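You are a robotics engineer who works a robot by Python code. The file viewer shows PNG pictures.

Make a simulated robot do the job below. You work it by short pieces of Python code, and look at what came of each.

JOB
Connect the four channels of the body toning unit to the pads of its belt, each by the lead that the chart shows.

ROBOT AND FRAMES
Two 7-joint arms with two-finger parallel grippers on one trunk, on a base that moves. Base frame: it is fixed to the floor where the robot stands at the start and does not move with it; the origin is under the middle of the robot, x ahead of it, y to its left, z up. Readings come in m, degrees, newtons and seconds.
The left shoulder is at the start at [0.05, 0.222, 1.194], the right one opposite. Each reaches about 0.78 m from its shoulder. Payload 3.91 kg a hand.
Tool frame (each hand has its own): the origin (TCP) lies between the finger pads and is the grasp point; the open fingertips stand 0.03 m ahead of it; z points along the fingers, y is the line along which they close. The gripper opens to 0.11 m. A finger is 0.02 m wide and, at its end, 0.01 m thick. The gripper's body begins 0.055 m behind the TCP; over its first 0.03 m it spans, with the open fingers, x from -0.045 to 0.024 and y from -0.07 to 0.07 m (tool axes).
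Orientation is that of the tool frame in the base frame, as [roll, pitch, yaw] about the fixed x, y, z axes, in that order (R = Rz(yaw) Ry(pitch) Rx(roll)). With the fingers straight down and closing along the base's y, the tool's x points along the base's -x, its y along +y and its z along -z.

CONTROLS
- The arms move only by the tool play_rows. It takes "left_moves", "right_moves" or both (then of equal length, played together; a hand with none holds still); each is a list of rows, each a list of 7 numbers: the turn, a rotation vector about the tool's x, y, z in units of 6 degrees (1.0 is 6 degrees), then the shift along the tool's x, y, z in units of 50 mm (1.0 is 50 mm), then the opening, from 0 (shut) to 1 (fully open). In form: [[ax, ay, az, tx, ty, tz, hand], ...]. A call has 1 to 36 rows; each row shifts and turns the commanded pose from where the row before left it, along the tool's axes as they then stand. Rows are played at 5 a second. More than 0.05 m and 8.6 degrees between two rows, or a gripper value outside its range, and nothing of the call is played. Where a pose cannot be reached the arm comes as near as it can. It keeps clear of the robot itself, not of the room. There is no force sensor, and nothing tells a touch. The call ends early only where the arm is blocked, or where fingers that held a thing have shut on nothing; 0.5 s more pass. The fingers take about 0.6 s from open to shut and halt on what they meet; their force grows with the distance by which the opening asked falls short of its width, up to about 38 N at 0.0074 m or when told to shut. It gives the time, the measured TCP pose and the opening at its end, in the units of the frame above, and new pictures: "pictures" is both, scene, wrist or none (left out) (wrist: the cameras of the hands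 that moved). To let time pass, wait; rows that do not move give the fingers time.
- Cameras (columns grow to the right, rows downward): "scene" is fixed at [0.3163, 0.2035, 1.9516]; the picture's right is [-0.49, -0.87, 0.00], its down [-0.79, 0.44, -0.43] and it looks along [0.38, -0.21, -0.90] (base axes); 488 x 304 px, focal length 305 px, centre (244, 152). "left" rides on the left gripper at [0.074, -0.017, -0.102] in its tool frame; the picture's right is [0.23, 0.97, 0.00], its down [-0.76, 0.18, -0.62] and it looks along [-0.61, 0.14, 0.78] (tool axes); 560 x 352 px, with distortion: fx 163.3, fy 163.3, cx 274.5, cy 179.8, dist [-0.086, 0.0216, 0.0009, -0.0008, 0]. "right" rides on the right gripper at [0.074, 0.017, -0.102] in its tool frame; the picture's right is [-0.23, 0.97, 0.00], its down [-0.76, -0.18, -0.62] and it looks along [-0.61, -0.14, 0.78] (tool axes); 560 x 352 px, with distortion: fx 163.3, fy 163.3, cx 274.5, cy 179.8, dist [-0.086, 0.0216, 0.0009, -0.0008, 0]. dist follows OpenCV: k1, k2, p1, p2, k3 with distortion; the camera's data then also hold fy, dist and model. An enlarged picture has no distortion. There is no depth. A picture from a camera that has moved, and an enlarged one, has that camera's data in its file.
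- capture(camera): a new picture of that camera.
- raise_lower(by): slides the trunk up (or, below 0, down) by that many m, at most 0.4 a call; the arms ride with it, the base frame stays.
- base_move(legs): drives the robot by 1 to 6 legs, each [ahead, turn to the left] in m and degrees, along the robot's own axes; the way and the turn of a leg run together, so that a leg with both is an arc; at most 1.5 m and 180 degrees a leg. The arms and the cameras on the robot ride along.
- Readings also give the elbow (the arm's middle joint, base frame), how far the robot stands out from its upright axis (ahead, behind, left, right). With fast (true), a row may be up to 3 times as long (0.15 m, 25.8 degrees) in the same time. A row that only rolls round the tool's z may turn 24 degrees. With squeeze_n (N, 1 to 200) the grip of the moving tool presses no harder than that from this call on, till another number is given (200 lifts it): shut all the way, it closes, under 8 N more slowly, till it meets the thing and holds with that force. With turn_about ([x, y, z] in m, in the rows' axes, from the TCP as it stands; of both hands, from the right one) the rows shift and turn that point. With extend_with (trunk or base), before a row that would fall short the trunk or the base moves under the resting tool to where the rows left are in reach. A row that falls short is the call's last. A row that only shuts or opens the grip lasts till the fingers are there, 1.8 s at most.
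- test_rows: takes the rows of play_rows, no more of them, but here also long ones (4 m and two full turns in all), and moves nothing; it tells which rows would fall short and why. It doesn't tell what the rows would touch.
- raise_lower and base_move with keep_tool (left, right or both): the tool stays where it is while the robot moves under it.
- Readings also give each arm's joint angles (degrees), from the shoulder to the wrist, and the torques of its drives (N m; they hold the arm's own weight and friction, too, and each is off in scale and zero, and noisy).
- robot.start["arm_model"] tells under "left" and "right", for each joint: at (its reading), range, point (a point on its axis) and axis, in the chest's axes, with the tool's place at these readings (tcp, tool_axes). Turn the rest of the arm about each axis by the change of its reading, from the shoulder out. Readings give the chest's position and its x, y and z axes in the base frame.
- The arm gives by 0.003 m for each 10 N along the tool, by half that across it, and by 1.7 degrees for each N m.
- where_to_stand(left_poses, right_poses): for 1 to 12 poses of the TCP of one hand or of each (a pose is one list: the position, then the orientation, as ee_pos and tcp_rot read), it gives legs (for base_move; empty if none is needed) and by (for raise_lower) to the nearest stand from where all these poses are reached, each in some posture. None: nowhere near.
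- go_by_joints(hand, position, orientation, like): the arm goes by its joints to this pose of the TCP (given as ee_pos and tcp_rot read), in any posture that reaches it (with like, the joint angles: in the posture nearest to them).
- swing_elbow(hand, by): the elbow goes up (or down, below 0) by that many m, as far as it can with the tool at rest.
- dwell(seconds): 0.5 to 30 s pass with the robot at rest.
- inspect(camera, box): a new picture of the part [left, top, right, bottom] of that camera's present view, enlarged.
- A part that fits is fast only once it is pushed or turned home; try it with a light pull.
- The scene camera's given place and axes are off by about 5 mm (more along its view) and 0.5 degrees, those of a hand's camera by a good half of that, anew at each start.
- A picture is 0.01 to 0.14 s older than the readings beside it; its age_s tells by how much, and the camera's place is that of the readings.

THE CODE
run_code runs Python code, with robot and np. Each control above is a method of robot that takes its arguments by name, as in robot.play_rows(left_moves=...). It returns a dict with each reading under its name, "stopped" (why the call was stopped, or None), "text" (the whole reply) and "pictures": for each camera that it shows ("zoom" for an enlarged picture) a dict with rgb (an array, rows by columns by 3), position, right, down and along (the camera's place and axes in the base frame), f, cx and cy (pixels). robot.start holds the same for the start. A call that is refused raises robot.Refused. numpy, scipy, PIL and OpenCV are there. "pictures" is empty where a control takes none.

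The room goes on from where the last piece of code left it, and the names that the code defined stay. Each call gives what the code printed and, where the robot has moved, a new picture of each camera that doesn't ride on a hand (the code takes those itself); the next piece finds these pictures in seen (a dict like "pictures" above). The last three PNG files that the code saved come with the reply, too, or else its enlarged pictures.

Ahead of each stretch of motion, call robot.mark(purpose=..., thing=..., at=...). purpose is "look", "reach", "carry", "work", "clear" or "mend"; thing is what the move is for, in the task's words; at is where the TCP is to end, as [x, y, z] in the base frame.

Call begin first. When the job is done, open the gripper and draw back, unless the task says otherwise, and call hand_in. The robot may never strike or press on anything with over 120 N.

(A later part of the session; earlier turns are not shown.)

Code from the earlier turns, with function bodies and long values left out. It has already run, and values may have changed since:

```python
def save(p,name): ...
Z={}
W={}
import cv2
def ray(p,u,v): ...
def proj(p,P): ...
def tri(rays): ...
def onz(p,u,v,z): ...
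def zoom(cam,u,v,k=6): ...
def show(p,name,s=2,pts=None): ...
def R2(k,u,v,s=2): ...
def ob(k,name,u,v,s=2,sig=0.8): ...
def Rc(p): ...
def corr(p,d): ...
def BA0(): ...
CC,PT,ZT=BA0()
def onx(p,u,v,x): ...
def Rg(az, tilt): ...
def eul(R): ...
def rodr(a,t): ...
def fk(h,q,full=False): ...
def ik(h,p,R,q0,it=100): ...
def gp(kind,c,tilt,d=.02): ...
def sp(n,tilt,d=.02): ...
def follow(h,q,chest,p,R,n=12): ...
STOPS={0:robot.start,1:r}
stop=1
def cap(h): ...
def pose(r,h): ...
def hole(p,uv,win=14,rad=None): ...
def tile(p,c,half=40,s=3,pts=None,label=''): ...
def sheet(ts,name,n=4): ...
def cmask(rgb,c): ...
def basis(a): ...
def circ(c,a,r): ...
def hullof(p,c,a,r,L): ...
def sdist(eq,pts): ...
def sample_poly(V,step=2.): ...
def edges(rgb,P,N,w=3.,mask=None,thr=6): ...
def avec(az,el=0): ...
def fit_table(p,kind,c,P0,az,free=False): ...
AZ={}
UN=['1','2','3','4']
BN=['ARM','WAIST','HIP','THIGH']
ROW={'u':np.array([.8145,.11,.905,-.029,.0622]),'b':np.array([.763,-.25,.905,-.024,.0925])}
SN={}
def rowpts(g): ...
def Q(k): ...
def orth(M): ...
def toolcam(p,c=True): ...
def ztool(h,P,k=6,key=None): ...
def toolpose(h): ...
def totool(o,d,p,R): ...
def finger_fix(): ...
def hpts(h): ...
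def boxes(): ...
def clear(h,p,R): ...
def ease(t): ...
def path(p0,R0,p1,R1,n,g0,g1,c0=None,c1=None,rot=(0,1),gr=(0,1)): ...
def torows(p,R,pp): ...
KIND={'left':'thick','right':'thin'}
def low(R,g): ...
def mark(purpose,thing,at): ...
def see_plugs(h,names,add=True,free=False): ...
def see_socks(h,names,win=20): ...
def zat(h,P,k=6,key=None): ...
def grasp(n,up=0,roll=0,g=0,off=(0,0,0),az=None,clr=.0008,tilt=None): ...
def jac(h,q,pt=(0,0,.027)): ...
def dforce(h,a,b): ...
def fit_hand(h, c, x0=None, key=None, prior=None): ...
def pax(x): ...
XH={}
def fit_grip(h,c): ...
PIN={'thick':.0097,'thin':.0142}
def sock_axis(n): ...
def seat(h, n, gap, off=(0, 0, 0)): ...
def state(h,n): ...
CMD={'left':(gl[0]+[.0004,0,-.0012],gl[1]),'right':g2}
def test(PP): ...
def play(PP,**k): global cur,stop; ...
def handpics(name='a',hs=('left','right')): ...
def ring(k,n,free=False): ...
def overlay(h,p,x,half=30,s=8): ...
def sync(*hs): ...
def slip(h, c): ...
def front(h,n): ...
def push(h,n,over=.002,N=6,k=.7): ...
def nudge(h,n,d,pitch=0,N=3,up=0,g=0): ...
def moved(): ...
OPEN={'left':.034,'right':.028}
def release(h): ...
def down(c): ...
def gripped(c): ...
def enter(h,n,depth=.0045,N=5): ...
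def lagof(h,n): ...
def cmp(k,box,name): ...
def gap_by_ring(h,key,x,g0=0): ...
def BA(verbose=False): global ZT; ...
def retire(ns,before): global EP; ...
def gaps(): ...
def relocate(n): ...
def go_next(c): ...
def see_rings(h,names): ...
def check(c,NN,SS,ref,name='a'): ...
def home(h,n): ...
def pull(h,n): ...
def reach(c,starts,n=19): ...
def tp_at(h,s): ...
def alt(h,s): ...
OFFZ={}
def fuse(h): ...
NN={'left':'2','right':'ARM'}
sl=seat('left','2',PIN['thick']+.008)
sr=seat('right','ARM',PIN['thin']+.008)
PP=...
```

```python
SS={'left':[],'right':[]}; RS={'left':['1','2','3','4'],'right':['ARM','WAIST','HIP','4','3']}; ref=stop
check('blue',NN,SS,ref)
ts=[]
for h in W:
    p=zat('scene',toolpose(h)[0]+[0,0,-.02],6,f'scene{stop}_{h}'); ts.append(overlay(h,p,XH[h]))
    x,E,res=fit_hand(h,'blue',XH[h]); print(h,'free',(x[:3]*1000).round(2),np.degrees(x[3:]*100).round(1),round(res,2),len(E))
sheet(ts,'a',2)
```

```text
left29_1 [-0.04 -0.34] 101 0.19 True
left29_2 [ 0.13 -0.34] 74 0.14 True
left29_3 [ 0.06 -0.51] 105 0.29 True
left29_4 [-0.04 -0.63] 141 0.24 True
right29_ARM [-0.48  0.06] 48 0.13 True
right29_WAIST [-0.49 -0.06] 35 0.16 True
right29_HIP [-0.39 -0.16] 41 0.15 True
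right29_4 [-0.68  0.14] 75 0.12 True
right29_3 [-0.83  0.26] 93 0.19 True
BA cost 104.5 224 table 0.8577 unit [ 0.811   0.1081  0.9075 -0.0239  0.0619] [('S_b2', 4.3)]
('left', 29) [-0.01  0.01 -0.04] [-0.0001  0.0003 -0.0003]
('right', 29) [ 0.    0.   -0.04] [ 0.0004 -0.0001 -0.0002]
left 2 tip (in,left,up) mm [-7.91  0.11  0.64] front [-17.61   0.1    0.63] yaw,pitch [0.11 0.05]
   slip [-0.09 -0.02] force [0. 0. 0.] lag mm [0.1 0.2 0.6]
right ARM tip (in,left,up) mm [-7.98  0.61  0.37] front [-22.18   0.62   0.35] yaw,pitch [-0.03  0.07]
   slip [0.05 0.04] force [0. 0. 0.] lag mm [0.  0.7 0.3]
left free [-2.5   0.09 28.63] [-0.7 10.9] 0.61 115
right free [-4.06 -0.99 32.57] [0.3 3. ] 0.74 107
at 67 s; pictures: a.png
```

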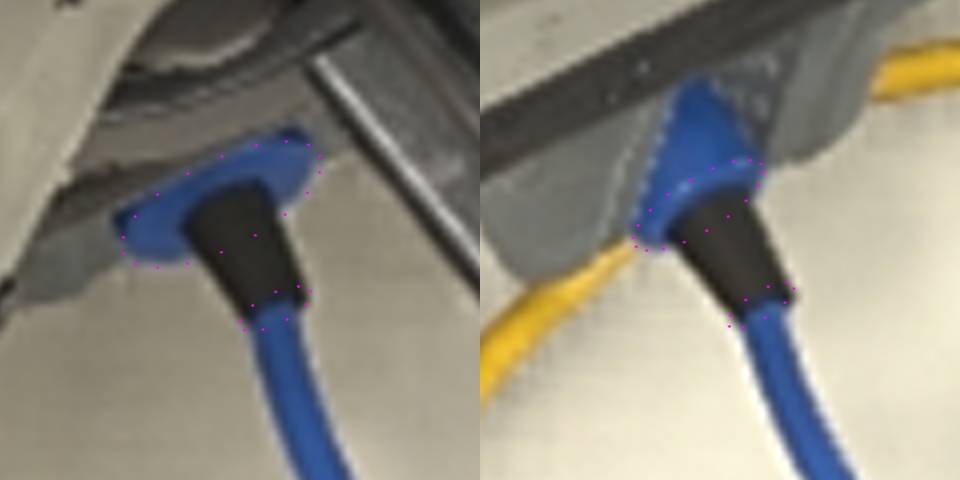

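```python
BIAS={'left':np.array([0,-.0001,-.0002]),'right':np.array([0,.0001,0.0002])}
RS={'left':['1','3','4'],'right':['WAIST','HIP','4','3']}
sync('left','right')
mark('work','push the blue plugs into channel 2 and the ARM pad',seat('left','2',0)[0])
play({h:enter(h,n) for h,n in NN.items()}); check('blue',NN,SS,ref)
G={h:gap_by_ring(h,f'{h}{stop}_front',XH[h],g0)[0]/1000 for h,g0 in (('left',.007),('right',.011))}; print(G)
```

```text
stop 30 t 68.6 stopped: None chest [0.2236, 0.0003, 1.194]
left ee [0.7841, 0.1425, 0.9333] by cam [0.7834 0.1389 0.9337] miss mm [-2.3 -0.8  0.4] deg [ 0.14 -0.27  0.07] gap 0.0151 
  q [92.9, 26.5, -109.5, 77.5, 86.3, -65.0, 52.2] tq [11.37, -0.91, 6.34, -1.6, -0.38, 0.42, -0.16]
right ee [0.7315, -0.1103, 0.9363] by cam [ 0.7322 -0.1107  0.9371] miss mm [-0.1 -0.1  0.7] deg [-0.23  0.11 -0.03] gap 0.0105 
  q [85.5, 27.5, -96.5, 85.8, -99.3, 78.1, -118.6] tq [16.63, -0.64, 4.79, -2.81, -0.65, -0.46, -0.28]
left30_1 [-1.13  0.58] 101 0.08 True
left30_3 [-0.55  0.57] 104 0.17 True
left30_4 [-0.37  0.63] 148 0.16 True
right30_WAIST [-0.03  1.13] 39 0.18 True
right30_HIP [0.51 1.39] 41 0.13 True
right30_4 [-0.73  0.68] 123 0.1 True
right30_3 [-1.04  0.74] 89 0.15 True
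BA cost 106.9 231 table 0.8578 unit [ 0.8111  0.1081  0.9075 -0.0242  0.0619] [('S_b2', 4.3)]
('left', 30) [0.01 0.04 0.02] [ 0.0006 -0.0002 -0.0002]
('right', 30) [0.04 0.03 0.04] [ 0.0002 -0.0006 -0.    ]
left 2 tip (in,left,up) mm [ 1.84 -0.06  0.22] front [-7.86 -0.08  0.18] yaw,pitch [0.12 0.25]
   slip [-0.12  0.07] force [-2.   0.3 -0.1] lag mm [-2.7 -0.1  0.3]
right ARM tip (in,left,up) mm [3.84 0.3  0.34] front [-10.36   0.31   0.37] yaw,pitch [-0.04 -0.13]
   slip [0.05 0.02] force [-3.7  0.3  1. ] lag mm [-0.6  0.3  0.2]
{'left': np.float64(0.008), 'right': np.float64(0.0105)}
at 69 s; pictures: scene, a.png
```

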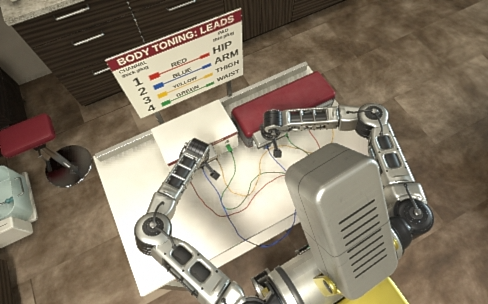

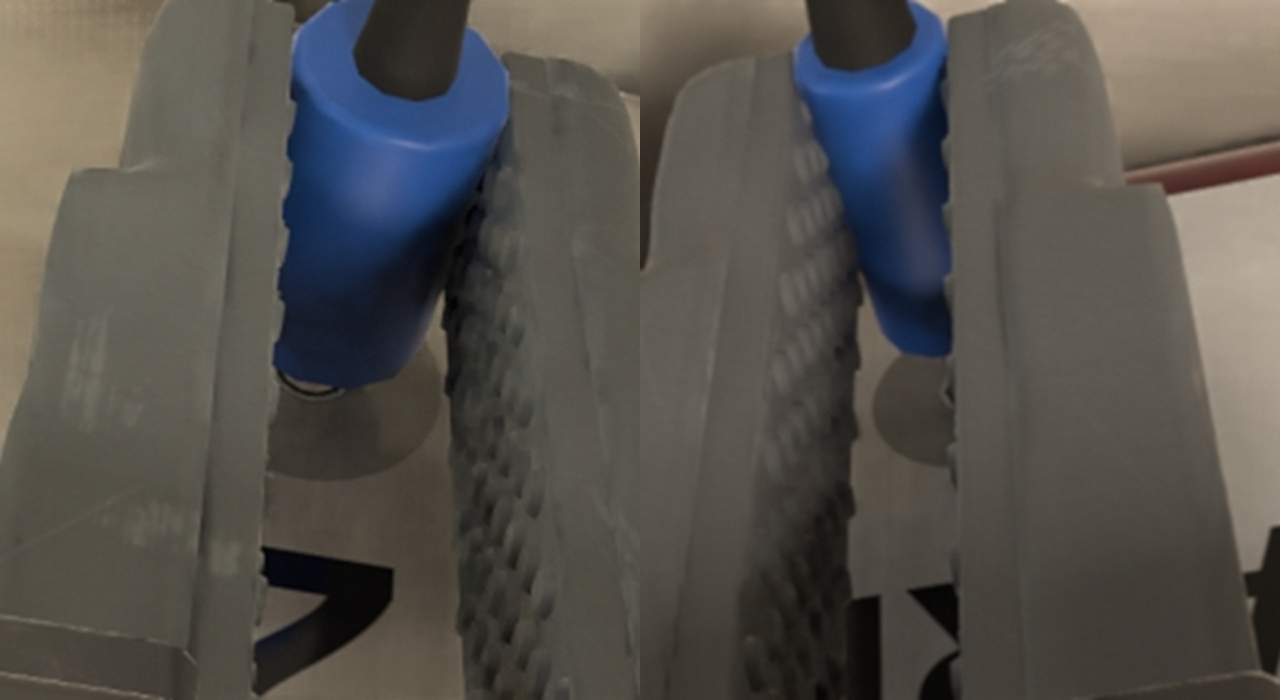

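```python
EXTRA={'left':.0064,'right':.0056}
play({h:home(h,n) for h,n in NN.items()}); check('blue',NN,SS,ref); sheet(gaps(),'b',2)
```

```text
stop 31 t 70.3 stopped: None chest [0.2215, 0.0001, 1.1941]
left ee [0.7898, 0.1402, 0.9326] by cam [0.7913 0.1396 0.9331] miss mm [-8.3  0.3  0.3] deg [ 0.48  0.85 -0.12] gap 0.0151 
  q [92.1, 25.0, -109.0, 74.0, 86.8, -65.3, 50.0] tq [13.68, 0.5, 6.77, -4.29, -1.99, 2.12, 0.0]
right ee [0.7422, -0.1106, 0.9366] by cam [ 0.742  -0.1107  0.9367] miss mm [-5.9  0.4  0.7] deg [-0.12  1.17  0.25] gap 0.0105 
  q [85.2, 26.2, -96.3, 82.3, -99.0, 77.7, -121.1] tq [19.33, 0.08, 5.79, -5.75, -2.76, -1.57, -0.3]
left31_1 [-0.18  0.14] 102 0.11 True
left31_3 [ 0.37 -0.13] 102 0.21 True
left31_4 [ 0.38 -0.33] 149 0.14 True
right31_WAIST [0.23 0.33] 41 0.21 True
right31_HIP [0.11 0.37] 42 0.14 True
right31_4 [ 0.35 -0.02] 127 0.19 True
right31_3 [ 0.29 -0.02] 93 0.34 True
BA cost 108.6 238 table 0.8577 unit [ 0.8111  0.1081  0.9075 -0.0247  0.0619] [('S_b2', 4.3)]
('left', 31) [ 0.01  0.01 -0.06] [-0.0001  0.     -0.0005]
('right', 31) [0.01 0.02 0.04] [-0.0003 -0.0001  0.0002]
left 2 tip (in,left,up) mm [9.78 0.04 0.18] front [0.08 0.04 0.12] yaw,pitch [-0.03  0.34]
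   slip [-0.05  0.11] force [-14.1   0.8   2.7] lag mm [-8.6  0.1  0.6]
right ARM tip (in,left,up) mm [14.13  0.23  0.31] front [-0.07  0.17  0.3 ] yaw,pitch [0.25 0.04]
   slip [ 0.01 -0.  ] force [-14.9   0.9   2.1] lag mm [-5.9  0.2  0.5]
gap by ring [np.float64(0.15), np.float64(0.2)]
at 70 s; pictures: scene, a.png, b.png
```

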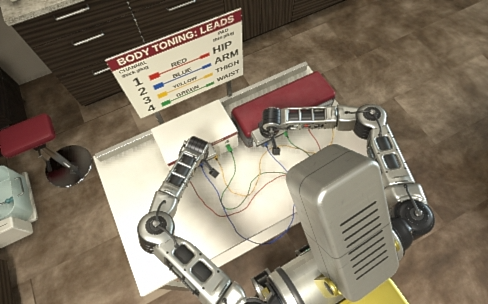

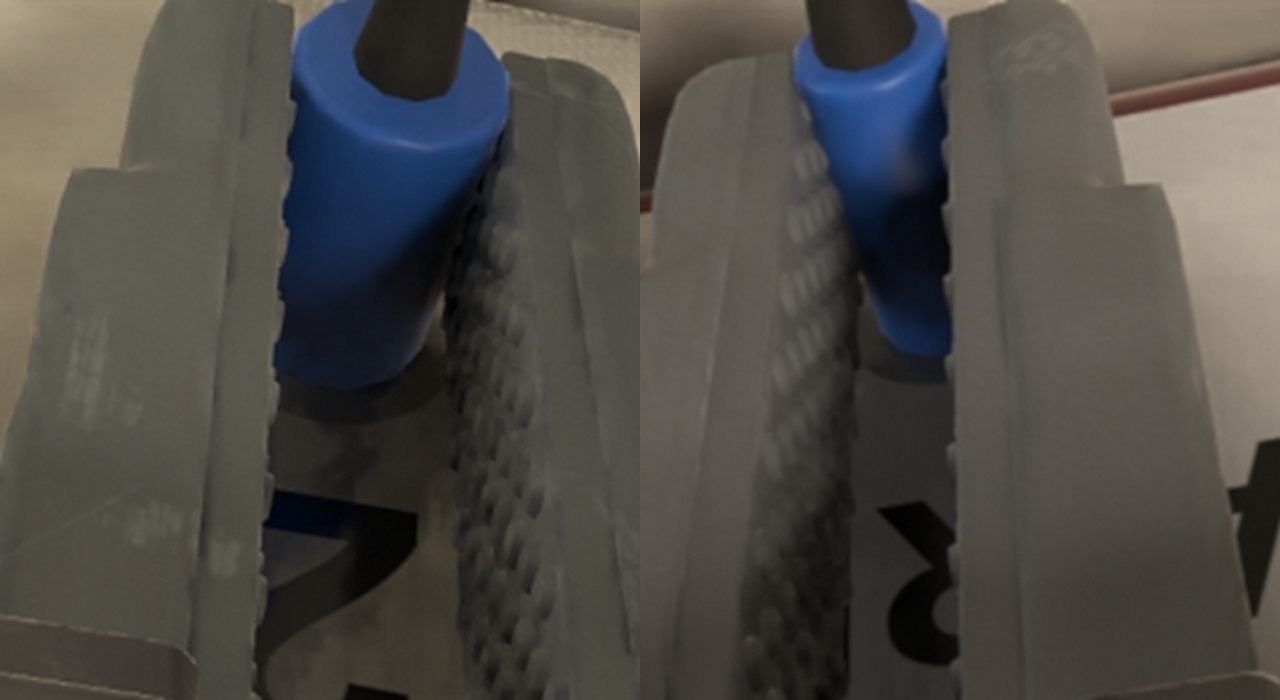

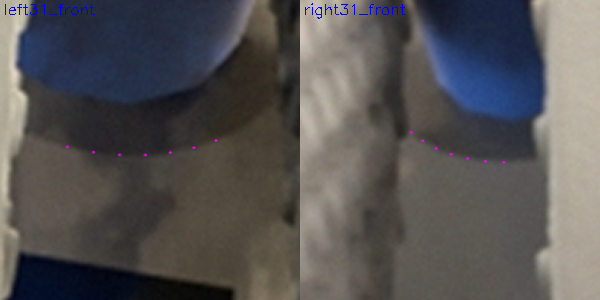

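```python
def pull(h,n): return nudge(h,n,-lagof(h,n)-.0022,-1.2,4)
mark('work','light pull on the blue plugs',toolpose('left')[0])
play({h:pull(h,n) for h,n in NN.items()}); check('blue',NN,SS,ref); gaps()
```

```text
stop 32 t 71.2 stopped: None chest [0.2253, 0.0005, 1.1942]
left ee [0.7896, 0.1402, 0.9325] by cam [0.7912 0.1396 0.933 ] miss mm [ 2.3  0.  -0.3] deg [-0.11 -0.43  0.3 ] gap 0.0151 
  q [92.3, 25.9, -108.7, 75.7, 86.3, -65.1, 51.3] tq [11.03, 0.35, 5.13, 0.44, 0.25, -0.35, 0.04]
right ee [0.7422, -0.1107, 0.9366] by cam [ 0.7421 -0.1112  0.9368] miss mm [ 2.3 -0.4  0.4] deg [ 0.1  -0.21  0.19] gap 0.0105 
  q [85.4, 26.9, -96.1, 83.5, -99.1, 77.7, -120.4] tq [16.15, -0.07, 4.46, -1.21, 0.21, 0.12, -0.26]
left32_1 [-0.23 -0.13] 108 0.1 True
left32_3 [ 0.23 -0.16] 100 0.22 True
left32_4 [ 0.33 -0.17] 153 0.15 True
right32_WAIST [0.09 0.71] 41 0.24 True
right32_HIP [0.38 0.7 ] 42 0.12 True
right32_4 [-0.24  0.61] 127 0.13 True
right32_3 [-0.27  0.58] 98 0.22 True
BA cost 109.6 245 table 0.8577 unit [ 0.8111  0.1081  0.9075 -0.0248  0.0619] [('S_b2', 4.3)]
('left', 32) [-0.01  0.01 -0.01] [-0.      0.0001 -0.0005]
('right', 32) [ 0.02 -0.02  0.  ] [ 0.0001 -0.0004  0.0001]
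left 2 tip (in,left,up) mm [9.75 0.12 0.2 ] front [0.05 0.06 0.13] yaw,pitch [0.36 0.44]
   slip [-0.13  0.15] force [ 3.7 -0.9 -1.6] lag mm [ 2.  -0.   0.2]
right ARM tip (in,left,up) mm [14.15  0.15  0.29] front [-0.05  0.1   0.24] yaw,pitch [0.19 0.19]
   slip [ 0.02 -0.  ] force [ 1.6  0.9 -1. ] lag mm [ 2.1 -0.2  0. ]
gap by ring [np.float64(0.3), np.float64(0.15)]
at 71 s; pictures: scene, a.png
```

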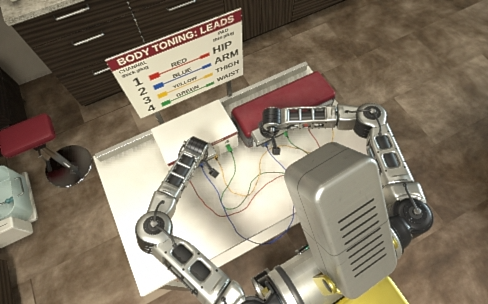

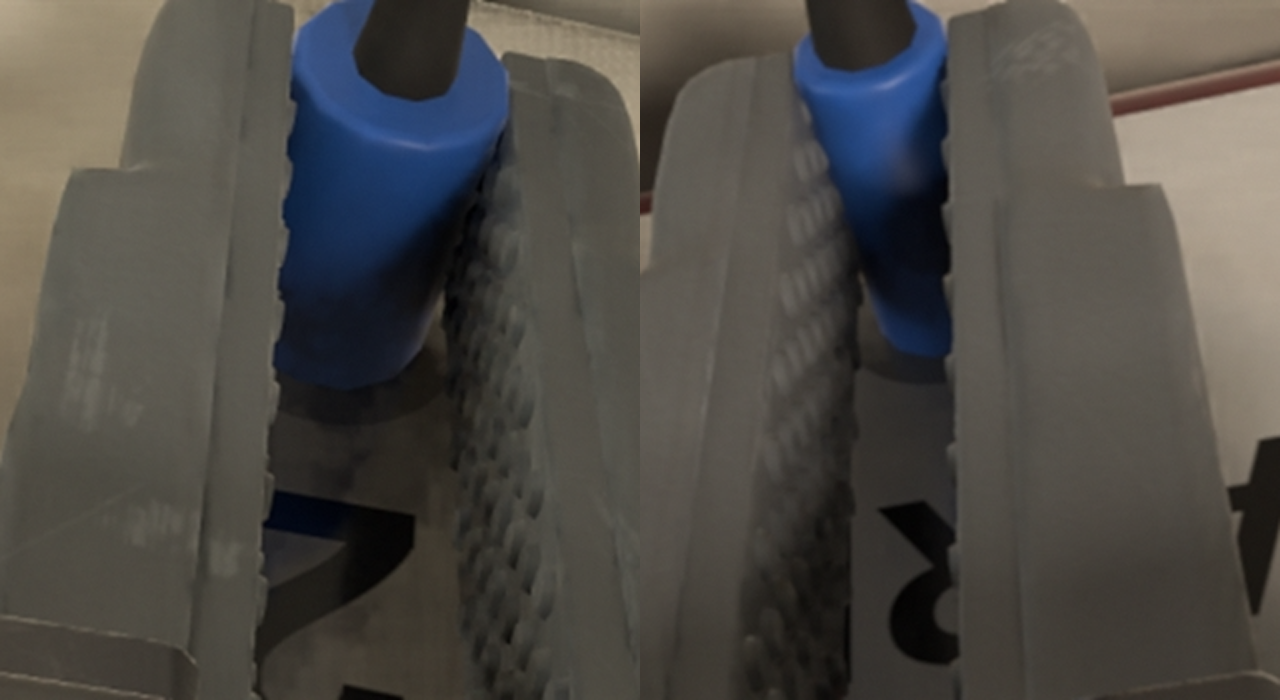

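```python
PP={}
for h,t in (('left',[.62,.21,1.10]),('right',[.60,-.24,1.10])):
    r1=release(h); p,R,g=r1[-1]; d=np.array(t)-p; N=10
    PP[h]=r1+[(p+d*np.array([s,s*s,s**.8]),R,g+(.11-g)*min(1,s*1.3)) for s in [.05,.13,.25,.39,.53,.66,.78,.89,.97,1]]
if test(PP):
    mark('clear','the blue plugs',PP['left'][-1][0]); play(PP)
    show(robot.inspect(camera='scene',box=[100,5,380,255])['pictures']['zoom'],'a')
    ts=[]
    for h,ns in (('left',UN),('right',BN)):
        for n in ns:
            p=zat(h,PT[n]-[.012,0,0],6); ts.append(tile(p,proj(Q(p),PT[n]),70,2)[::-1,::-1])
    sheet(ts,'b')
    sheet([zat('scene',ROW['u'][:3],5)['rgb'],zat('scene',ROW['b'][:3],4.5)['rgb']],'c',2)
```

```text
left clear 0.0071 max deg 0.0 max m 0.03
right clear 0.0131 max deg 0.0 max m 0.03
every row is in reach
stop 33 t 74.6 stopped: None chest [0.2237, -0.0001, 1.1942]
left ee [0.6171, 0.2098, 1.0987] by cam [0.6181 0.2099 1.0988] miss mm [-1.9 -0.1 -1.2] deg [ 0.29 -0.22  0.36] gap 0.1101 
  q [117.9, 56.6, -103.2, 122.4, 97.0, -85.5, 63.5] tq [7.1, -3.51, 5.35, -1.91, -0.1, 0.0, -0.02]
right ee [0.5996, -0.2422, 1.0995] by cam [ 0.6012 -0.242   1.0999] miss mm [ 1.2 -2.  -0.1] deg [-0.14  0.05 -0.06] gap 0.11 
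  q [103.5, 62.7, -85.5, 121.8, -81.8, 97.5, -118.6] tq [10.7, -1.59, 3.86, -3.76, -0.05, -0.1, -0.2]
at 75 s; pictures: scene, a.png, b.png, c.png
```

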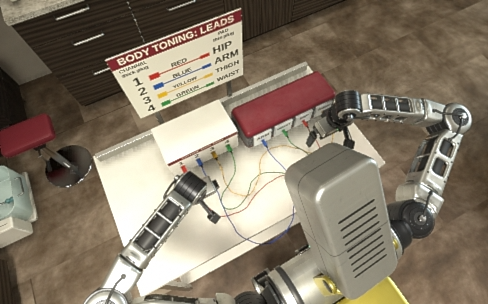

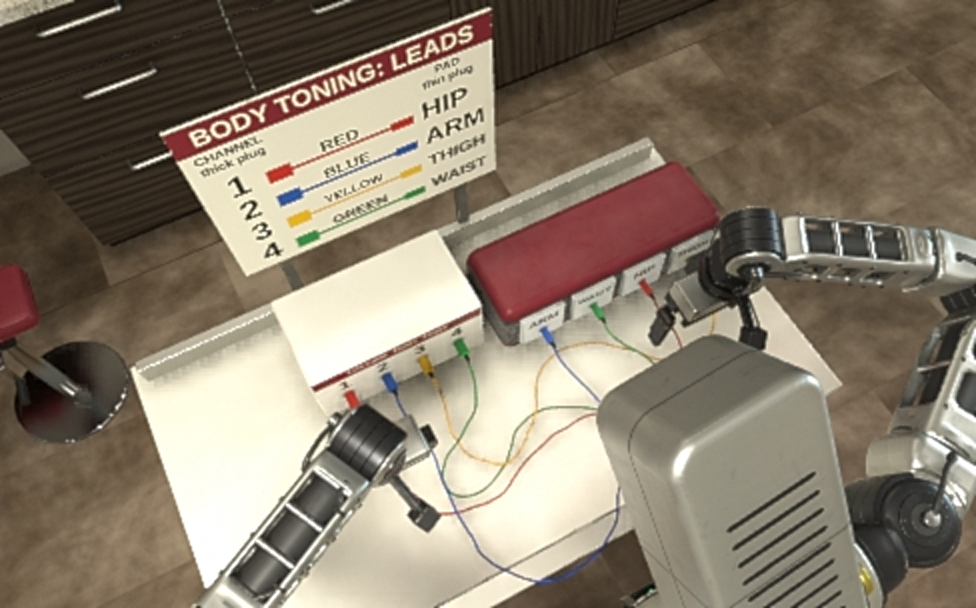

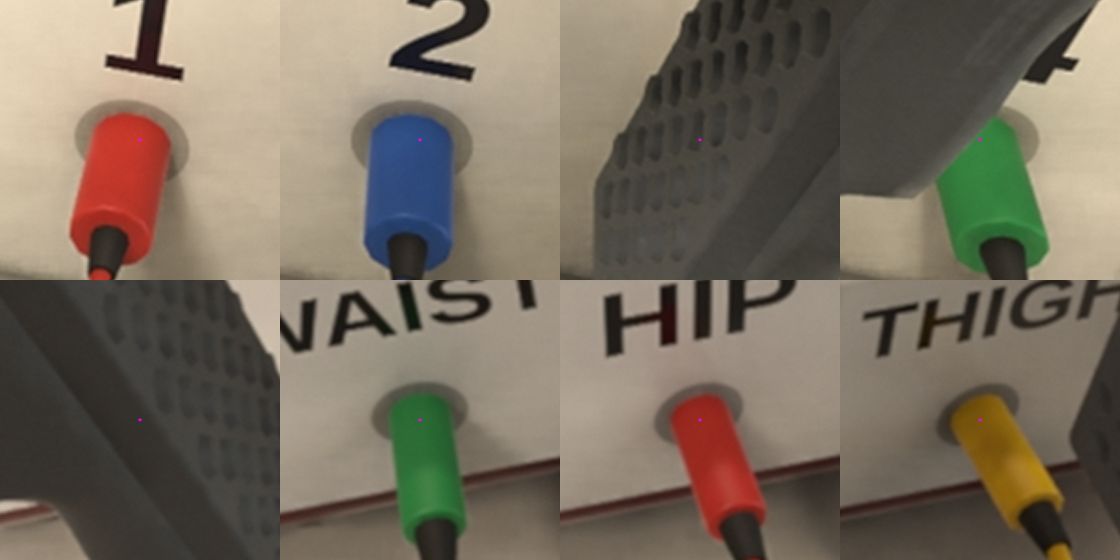

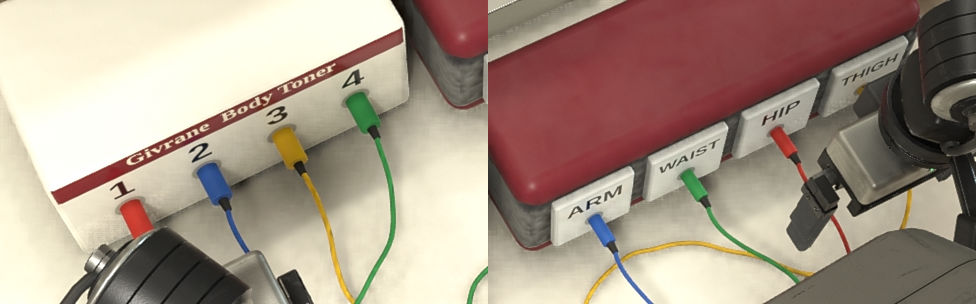

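```python
sheet([cv2.resize(zat(h,PT[n]-[.012,0,0],6)['rgb'],(560,350))[::-1,::-1] for h,n in (('left','ARM'),('right','3'))],'a',2)
```

```text
at 75 s; pictures: a.png
```

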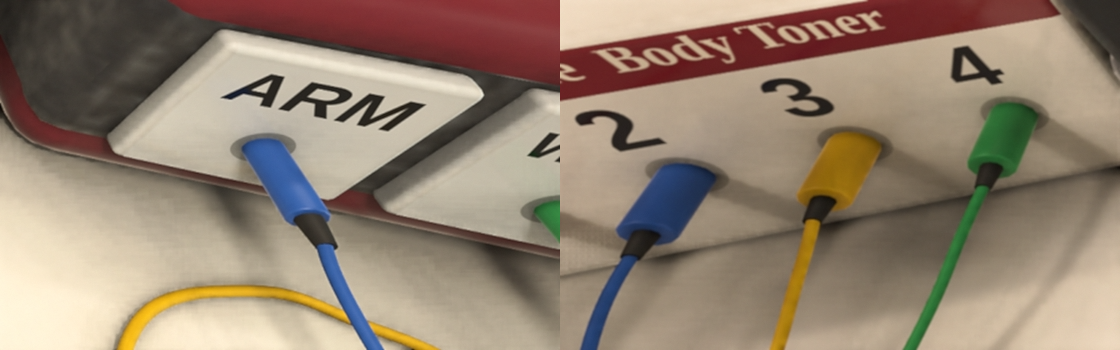

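Request:
hand_in()

```text
Handed in.
```

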